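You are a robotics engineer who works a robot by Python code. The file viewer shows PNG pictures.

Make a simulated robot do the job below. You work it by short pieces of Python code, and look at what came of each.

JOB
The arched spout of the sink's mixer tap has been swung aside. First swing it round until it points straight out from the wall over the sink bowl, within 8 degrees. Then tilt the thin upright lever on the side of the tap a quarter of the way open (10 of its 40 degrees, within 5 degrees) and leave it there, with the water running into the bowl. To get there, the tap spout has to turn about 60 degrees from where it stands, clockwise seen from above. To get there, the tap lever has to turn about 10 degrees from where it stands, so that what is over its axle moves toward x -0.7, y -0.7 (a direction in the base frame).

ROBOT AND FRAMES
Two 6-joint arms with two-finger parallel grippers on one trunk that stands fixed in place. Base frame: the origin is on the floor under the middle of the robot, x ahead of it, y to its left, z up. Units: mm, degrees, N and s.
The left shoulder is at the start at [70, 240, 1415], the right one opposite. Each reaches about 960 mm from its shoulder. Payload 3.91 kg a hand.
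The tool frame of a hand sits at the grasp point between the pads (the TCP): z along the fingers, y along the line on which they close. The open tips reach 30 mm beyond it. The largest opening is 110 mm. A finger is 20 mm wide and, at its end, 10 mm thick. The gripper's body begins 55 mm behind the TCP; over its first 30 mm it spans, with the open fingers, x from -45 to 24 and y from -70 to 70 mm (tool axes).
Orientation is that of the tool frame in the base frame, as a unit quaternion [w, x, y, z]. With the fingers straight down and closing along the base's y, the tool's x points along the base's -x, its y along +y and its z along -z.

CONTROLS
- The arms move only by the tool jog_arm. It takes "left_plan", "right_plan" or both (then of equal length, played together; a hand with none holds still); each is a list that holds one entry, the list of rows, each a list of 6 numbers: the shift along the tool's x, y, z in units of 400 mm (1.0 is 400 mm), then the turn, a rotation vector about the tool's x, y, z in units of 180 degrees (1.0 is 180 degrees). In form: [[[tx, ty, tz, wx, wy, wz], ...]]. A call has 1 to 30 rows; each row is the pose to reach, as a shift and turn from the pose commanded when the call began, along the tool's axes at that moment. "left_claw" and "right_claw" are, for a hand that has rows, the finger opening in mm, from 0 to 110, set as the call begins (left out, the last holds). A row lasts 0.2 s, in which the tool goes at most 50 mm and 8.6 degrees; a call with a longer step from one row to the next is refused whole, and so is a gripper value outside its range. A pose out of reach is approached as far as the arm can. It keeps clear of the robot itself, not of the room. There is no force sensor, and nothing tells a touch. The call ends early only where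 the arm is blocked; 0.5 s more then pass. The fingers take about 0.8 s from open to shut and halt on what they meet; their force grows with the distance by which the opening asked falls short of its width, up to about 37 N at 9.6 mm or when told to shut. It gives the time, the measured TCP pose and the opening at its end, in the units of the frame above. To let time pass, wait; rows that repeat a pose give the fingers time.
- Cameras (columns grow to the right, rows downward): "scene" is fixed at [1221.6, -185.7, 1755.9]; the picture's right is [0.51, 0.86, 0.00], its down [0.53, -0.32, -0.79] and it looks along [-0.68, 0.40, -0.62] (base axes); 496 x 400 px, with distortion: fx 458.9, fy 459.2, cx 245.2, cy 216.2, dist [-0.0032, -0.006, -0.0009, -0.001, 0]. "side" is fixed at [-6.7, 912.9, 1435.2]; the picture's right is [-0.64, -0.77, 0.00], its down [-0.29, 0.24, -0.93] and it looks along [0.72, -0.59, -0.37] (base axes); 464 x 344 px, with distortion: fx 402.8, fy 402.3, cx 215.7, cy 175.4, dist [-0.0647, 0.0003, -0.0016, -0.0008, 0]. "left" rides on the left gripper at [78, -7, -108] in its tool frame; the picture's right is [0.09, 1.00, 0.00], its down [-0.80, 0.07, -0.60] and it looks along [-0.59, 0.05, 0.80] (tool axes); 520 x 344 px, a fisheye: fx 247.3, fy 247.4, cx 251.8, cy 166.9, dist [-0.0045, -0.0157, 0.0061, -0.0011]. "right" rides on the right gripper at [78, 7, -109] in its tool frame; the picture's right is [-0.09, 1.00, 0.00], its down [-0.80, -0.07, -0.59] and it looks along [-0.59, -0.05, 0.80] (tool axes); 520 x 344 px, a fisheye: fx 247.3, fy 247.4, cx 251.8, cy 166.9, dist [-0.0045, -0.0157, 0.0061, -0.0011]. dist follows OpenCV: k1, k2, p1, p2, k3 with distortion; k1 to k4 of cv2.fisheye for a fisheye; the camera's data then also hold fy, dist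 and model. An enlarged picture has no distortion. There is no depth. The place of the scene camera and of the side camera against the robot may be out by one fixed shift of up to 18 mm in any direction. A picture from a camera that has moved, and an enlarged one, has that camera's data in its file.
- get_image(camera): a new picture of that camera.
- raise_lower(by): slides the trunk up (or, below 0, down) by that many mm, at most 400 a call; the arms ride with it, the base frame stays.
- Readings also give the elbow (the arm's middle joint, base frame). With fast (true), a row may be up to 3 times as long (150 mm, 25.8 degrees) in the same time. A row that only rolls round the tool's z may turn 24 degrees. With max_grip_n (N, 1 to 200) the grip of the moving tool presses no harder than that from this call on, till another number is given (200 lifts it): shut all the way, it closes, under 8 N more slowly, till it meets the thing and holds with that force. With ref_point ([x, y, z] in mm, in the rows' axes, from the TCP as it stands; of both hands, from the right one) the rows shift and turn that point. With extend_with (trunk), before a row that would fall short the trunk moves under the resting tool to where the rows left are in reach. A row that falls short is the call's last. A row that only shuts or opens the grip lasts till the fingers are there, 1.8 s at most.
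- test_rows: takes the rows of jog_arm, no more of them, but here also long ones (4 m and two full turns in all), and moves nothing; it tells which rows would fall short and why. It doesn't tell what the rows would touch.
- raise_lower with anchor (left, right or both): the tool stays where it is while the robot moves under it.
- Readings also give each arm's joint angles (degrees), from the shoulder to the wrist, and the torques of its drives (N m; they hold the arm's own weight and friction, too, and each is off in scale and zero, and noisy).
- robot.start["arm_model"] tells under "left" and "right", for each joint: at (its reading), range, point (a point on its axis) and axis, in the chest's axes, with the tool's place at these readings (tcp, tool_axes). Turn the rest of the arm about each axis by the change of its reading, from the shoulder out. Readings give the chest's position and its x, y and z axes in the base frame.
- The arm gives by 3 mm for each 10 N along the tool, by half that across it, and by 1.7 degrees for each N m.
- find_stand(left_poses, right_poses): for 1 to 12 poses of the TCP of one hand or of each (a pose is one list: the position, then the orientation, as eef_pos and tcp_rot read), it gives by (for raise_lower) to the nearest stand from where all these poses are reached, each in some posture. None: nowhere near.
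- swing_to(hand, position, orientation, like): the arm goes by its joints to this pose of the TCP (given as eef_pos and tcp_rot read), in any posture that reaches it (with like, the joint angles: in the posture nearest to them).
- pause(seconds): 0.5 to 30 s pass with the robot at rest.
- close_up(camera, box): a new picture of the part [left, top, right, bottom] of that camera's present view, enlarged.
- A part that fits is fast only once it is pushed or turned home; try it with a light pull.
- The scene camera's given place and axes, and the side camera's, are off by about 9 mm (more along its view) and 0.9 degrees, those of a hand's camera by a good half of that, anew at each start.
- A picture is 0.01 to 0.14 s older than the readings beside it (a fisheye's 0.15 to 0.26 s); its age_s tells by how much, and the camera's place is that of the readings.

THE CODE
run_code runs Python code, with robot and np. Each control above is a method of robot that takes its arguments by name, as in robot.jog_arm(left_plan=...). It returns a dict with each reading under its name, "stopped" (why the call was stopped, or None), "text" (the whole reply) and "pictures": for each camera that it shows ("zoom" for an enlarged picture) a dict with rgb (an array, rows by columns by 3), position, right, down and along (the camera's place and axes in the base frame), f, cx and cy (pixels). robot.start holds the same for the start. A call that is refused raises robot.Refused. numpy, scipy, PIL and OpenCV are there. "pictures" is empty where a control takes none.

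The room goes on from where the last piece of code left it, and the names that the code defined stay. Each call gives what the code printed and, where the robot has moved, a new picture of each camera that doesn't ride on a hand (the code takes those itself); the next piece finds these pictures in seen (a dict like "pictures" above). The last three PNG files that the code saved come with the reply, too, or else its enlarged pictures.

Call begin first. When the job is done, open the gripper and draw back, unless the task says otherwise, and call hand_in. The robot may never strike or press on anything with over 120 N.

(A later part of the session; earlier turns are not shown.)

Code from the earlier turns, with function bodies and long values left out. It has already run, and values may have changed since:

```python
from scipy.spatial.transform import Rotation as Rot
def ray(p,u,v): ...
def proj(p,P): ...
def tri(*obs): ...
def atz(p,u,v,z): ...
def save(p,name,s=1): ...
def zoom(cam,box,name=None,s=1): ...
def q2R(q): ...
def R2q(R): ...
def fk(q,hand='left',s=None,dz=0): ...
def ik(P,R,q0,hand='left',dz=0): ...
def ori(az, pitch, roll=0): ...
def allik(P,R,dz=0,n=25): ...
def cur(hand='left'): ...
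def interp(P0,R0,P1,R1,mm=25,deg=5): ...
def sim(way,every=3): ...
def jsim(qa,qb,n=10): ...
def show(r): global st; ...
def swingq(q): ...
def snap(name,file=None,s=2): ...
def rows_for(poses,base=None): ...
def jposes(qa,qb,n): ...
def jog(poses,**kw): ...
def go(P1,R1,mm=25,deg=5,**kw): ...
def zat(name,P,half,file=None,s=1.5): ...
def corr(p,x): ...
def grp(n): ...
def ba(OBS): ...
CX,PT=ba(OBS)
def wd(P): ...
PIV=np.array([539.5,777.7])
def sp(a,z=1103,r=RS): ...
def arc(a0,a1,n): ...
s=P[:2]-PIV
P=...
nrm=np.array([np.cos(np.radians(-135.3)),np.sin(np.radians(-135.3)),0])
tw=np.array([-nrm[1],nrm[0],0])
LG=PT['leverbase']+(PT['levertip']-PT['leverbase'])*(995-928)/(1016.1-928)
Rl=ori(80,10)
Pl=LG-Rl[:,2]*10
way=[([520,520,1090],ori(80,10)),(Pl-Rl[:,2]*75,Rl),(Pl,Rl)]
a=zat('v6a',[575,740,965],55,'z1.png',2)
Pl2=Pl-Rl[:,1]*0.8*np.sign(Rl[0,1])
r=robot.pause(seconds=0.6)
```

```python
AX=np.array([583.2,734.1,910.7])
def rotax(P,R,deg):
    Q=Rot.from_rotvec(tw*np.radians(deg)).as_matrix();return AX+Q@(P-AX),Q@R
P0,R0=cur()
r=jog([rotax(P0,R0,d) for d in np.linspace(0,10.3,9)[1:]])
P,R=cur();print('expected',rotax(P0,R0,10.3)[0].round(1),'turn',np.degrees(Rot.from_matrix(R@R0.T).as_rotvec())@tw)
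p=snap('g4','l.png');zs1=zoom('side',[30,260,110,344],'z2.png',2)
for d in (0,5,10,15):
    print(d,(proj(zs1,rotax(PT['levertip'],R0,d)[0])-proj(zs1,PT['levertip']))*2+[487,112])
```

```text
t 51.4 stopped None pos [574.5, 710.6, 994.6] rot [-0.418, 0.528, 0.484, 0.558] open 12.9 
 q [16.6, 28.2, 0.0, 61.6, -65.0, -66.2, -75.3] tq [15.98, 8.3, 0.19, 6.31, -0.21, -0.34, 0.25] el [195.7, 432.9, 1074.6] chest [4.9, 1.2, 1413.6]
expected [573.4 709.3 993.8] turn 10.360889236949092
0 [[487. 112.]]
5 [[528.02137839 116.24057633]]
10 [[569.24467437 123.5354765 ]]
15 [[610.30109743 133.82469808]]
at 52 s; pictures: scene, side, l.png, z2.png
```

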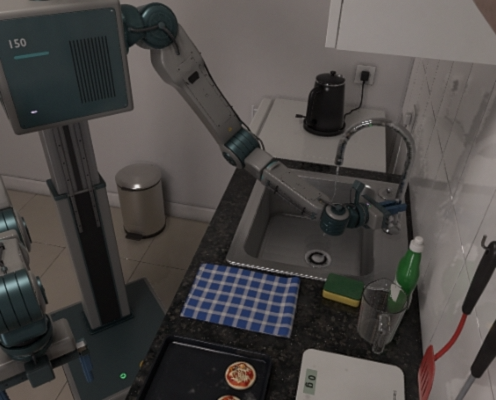

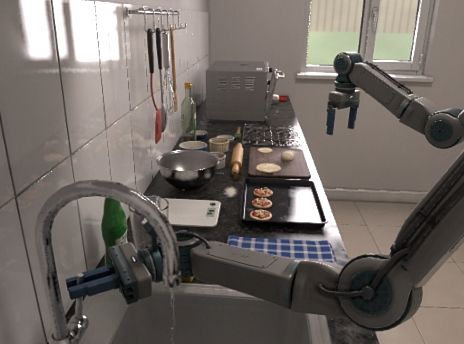

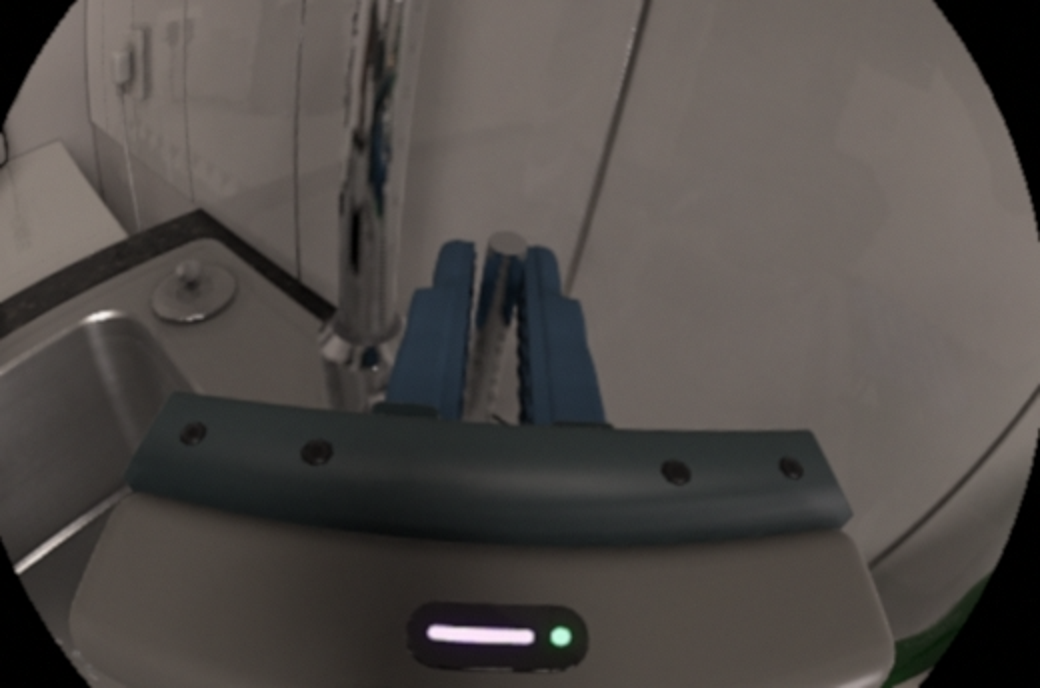

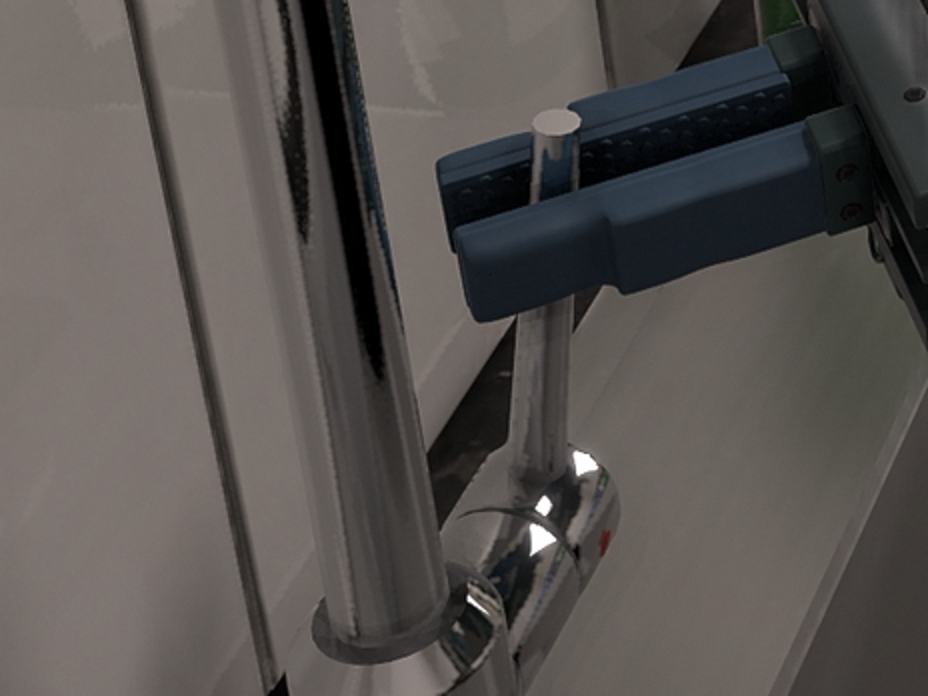

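```python
P1,R1=cur()
r=jog([rotax(P1,R1,d) for d in (0.55,1.1,1.6)])
zs2=zoom('side',[30,260,110,344],'z1.png',2)
r=robot.jog_arm(left_plan=[[[0]*6]*3],left_claw=40);show(r)
p=snap('g5','l.png');zs3=zoom('side',[30,260,110,344],'z2.png',2)
```

```text
t 55.6 stopped None pos [571.7, 708.0, 994.5] rot [-0.419, 0.519, 0.482, 0.568] open 12.7 
 q [16.5, 27.8, 0.0, 61.1, -67.0, -66.2, -73.2] tq [15.16, 7.15, 0.22, 5.8, 0.01, -0.33, 0.35] el [191.5, 434.0, 1075.6] chest [6.1, 2.8, 1413.8]
t 57.3 stopped None pos [570.2, 707.1, 991.6] rot [-0.415, 0.518, 0.484, 0.57] open 39.6 
 q [16.3, 27.8, 0.0, 61.2, -66.9, -66.3, -72.6] tq [18.95, 9.61, -0.14, 6.89, -0.77, 0.01, 0.0] el [191.8, 432.6, 1072.9] chest [6.0, 2.6, 1413.7]
at 57 s; pictures: scene, side, z1.png, l.png, z2.png
```

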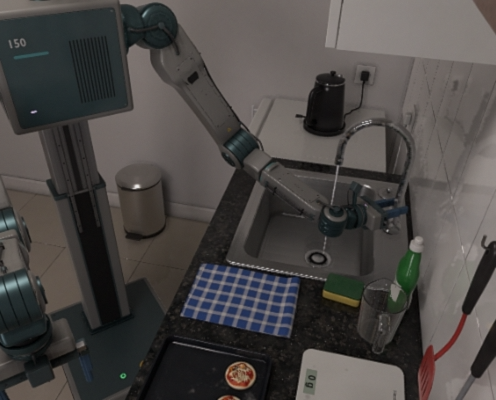

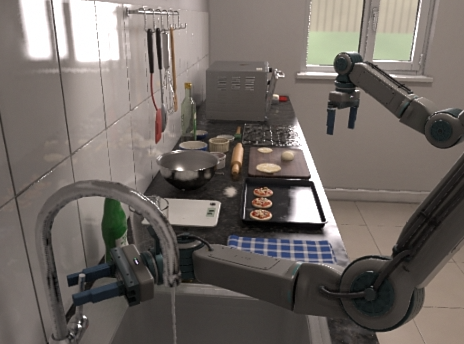

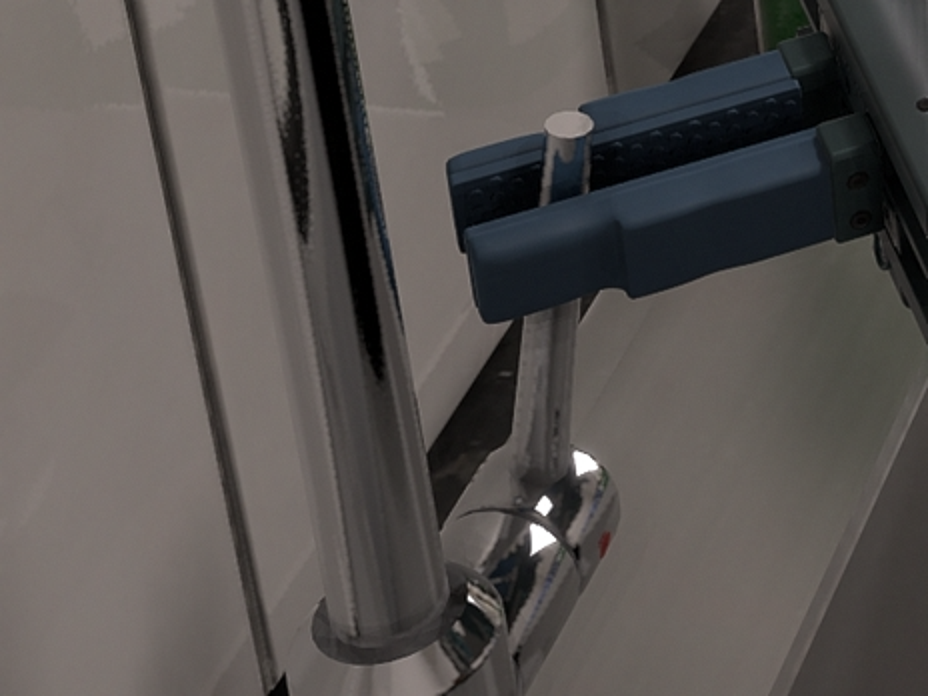

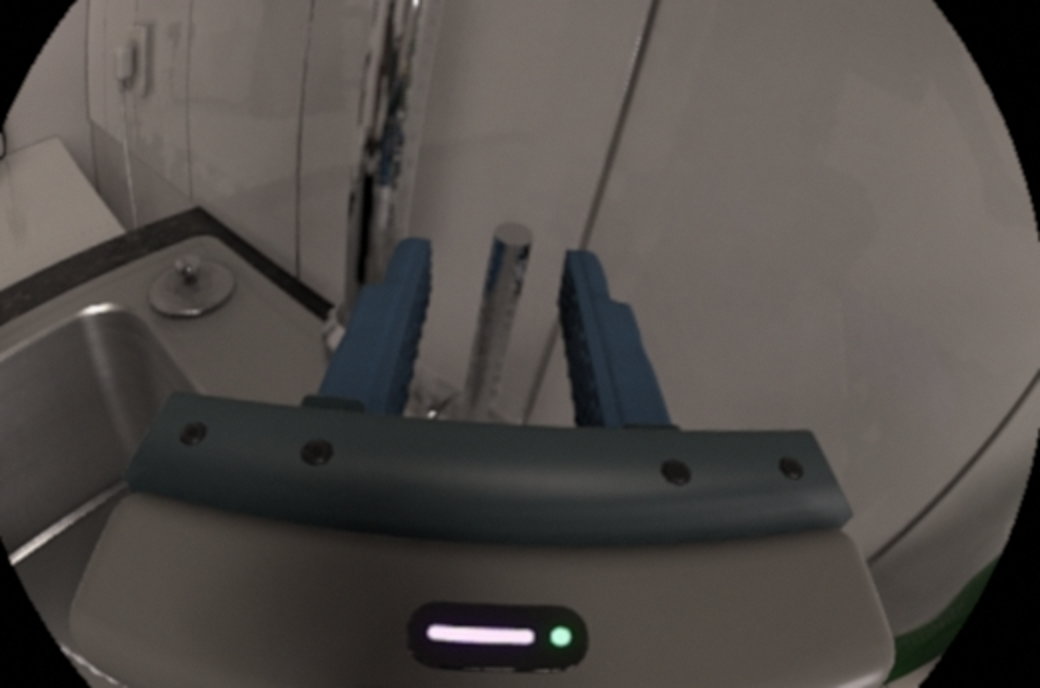

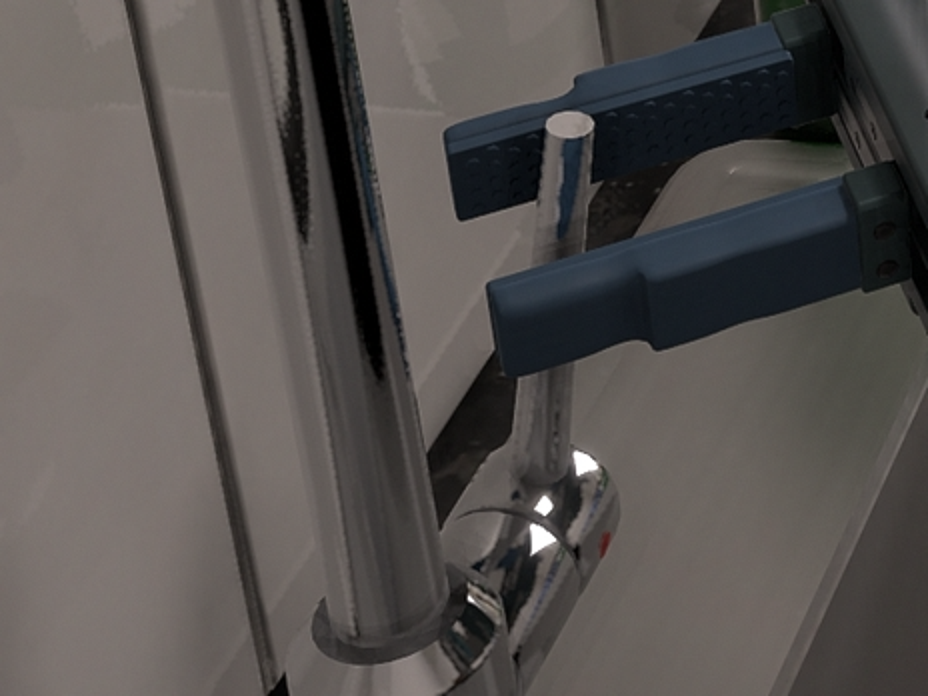

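```python
P,R=cur()
r=go(P-R[:,2]*70+[0,0,12],R,mm=12)
r=go([540,520,1100],ori(80,10))
r=go([490,410,1190],ori(75,12),left_claw=110)
r=robot.pause(seconds=3);show(r)
a=zat('v8a',[490,710,1020],100,'z1.png',2);b=zat('v8b',[560,735,965],36,'l.png',2)
zs4=zoom('side',[30,260,110,344],'z2.png',2)
for ang in(-127.3,-135.3,-143.3): print(ang,proj(corr(a,CX),sp(ang,1082))*2)
for d in(0,5,10,15): print(d,proj(corr(b,CX),rotax(PT['levertip'],R0,d)[0])*2)
print(proj(corr(b,CX),PT['collar'])*2)
```

```text
t 59.1 stopped None pos [558.3, 638.3, 1005.6] rot [-0.415, 0.518, 0.485, 0.569] open 39.6 
 q [11.4, 23.4, 0.0, 73.8, -67.9, -72.8, -79.2] tq [17.32, 7.48, 0.74, 8.1, -0.83, 0.03, 0.07] el [162.2, 403.7, 1049.0] chest [5.0, 2.1, 1414.2]
t 61.1 stopped None pos [539.6, 520.3, 1099.0] rot [-0.412, 0.587, 0.494, 0.492] open 39.6 
 q [10.0, 15.1, 0.0, 100.5, -62.3, -86.7, -110.7] tq [17.5, 4.78, 0.21, 8.1, -0.72, 0.54, -0.09] el [158.2, 345.1, 1028.7] chest [5.1, 2.3, 1414.2]
t 63.2 stopped None pos [491.2, 409.6, 1189.9] rot [-0.388, 0.617, 0.472, 0.497] open 110.2 
 q [8.9, -2.7, 0.0, 121.5, -73.8, -85.3, -133.2] tq [14.88, -0.31, -0.24, 6.31, -0.62, 1.08, 0.16] el [153.3, 218.5, 1013.3] chest [5.0, 1.8, 1414.2]
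t 66.2 stopped None pos [491.1, 409.3, 1190.0] rot [-0.388, 0.617, 0.472, 0.497] open 110.2 
 q [8.8, -2.7, 0.0, 121.5, -73.8, -85.3, -133.1] tq [14.78, -0.66, 0.31, 6.54, -0.55, 1.14, 0.02] el [151.5, 220.1, 1010.7] chest [4.1, -0.7, 1414.2]
-127.3 [[423.5589006  624.49824642]]
-135.3 [[364.13770897 599.8279872 ]]
-143.3 [[315.44672736 571.66844561]]
0 [[726.32381978 261.83703421]]
5 [[692.77786129 292.86089641]]
10 [[658.41021813 329.17451173]]
15 [[623.60536078 370.49915438]]
[[351.06360705 510.63306291]]
at 66 s; pictures: scene, side, z1.png, l.png, z2.png
```

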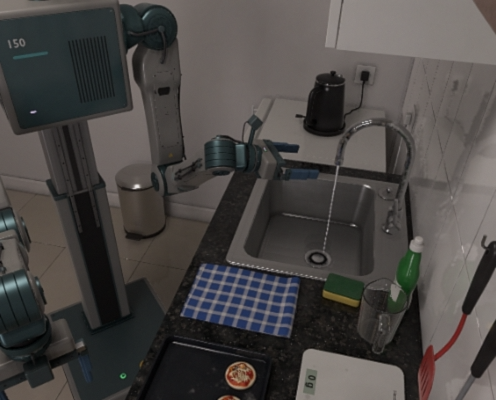

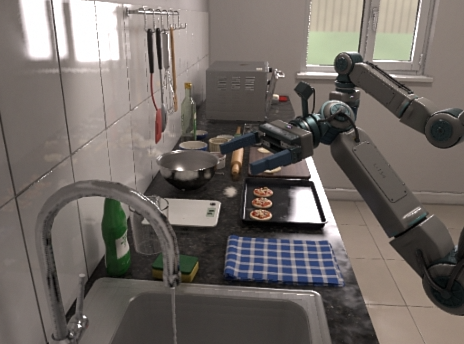

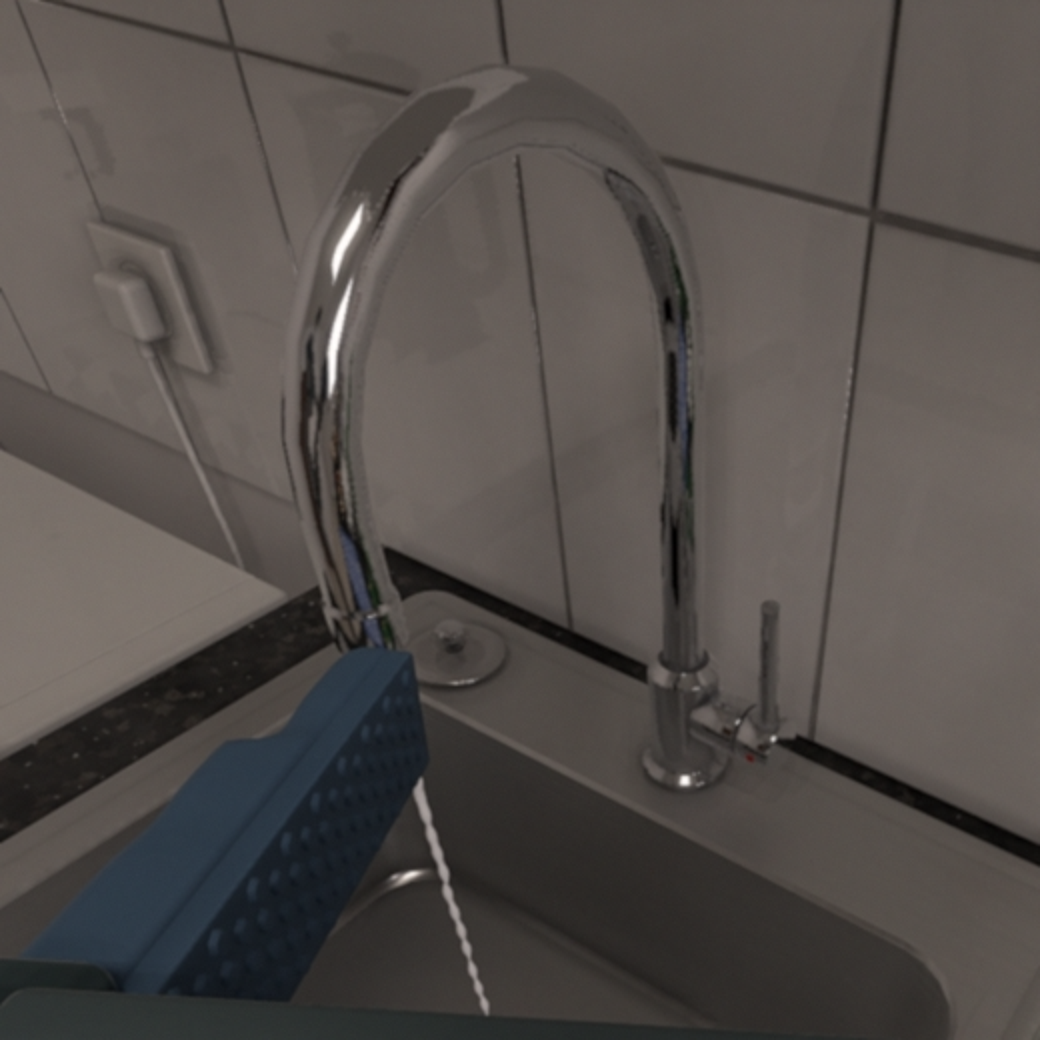

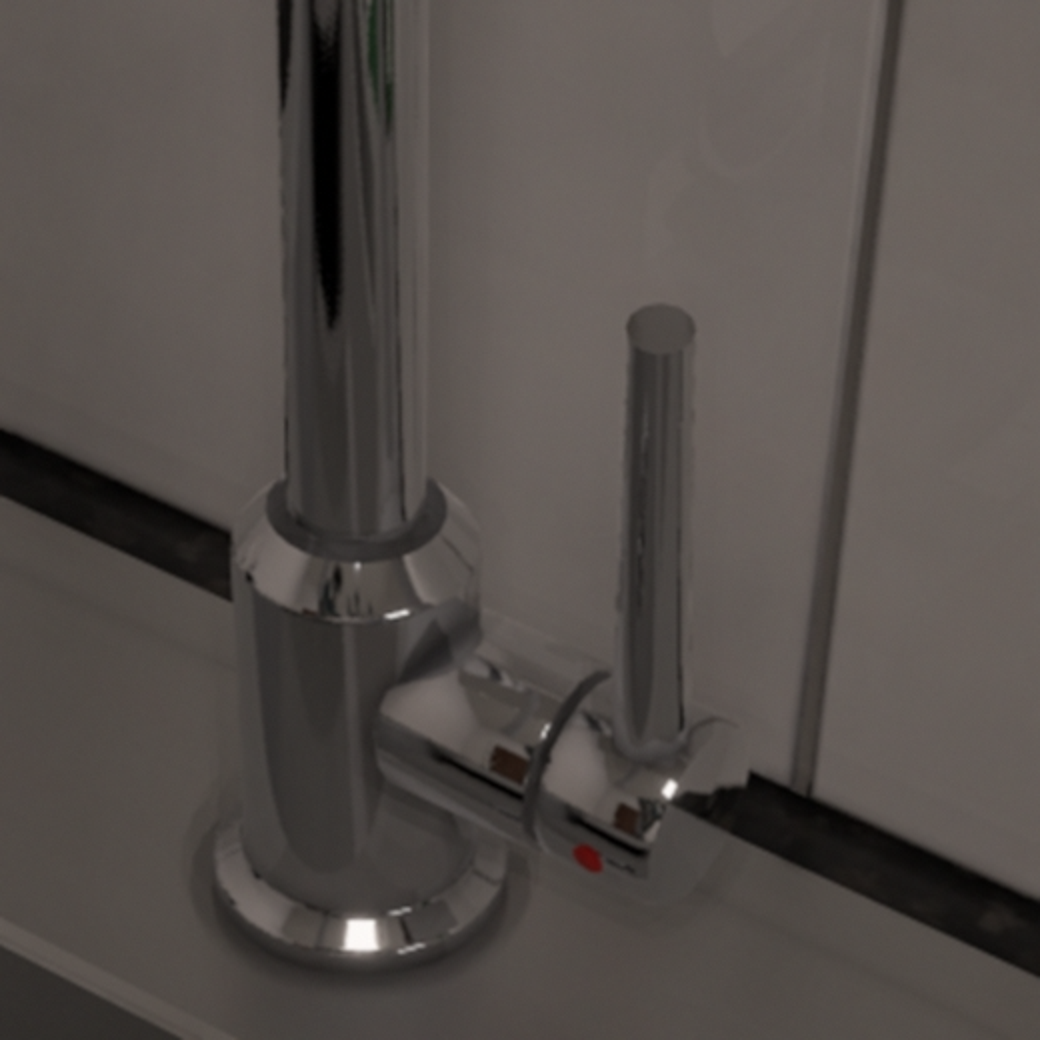

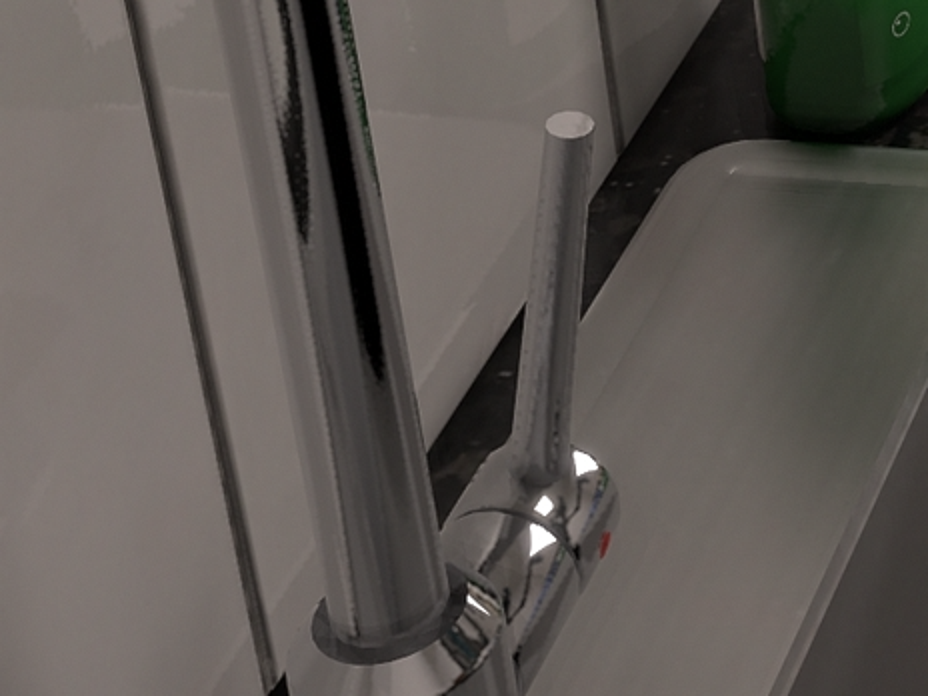

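Request:
hand_in()

```text
Handed in.
```

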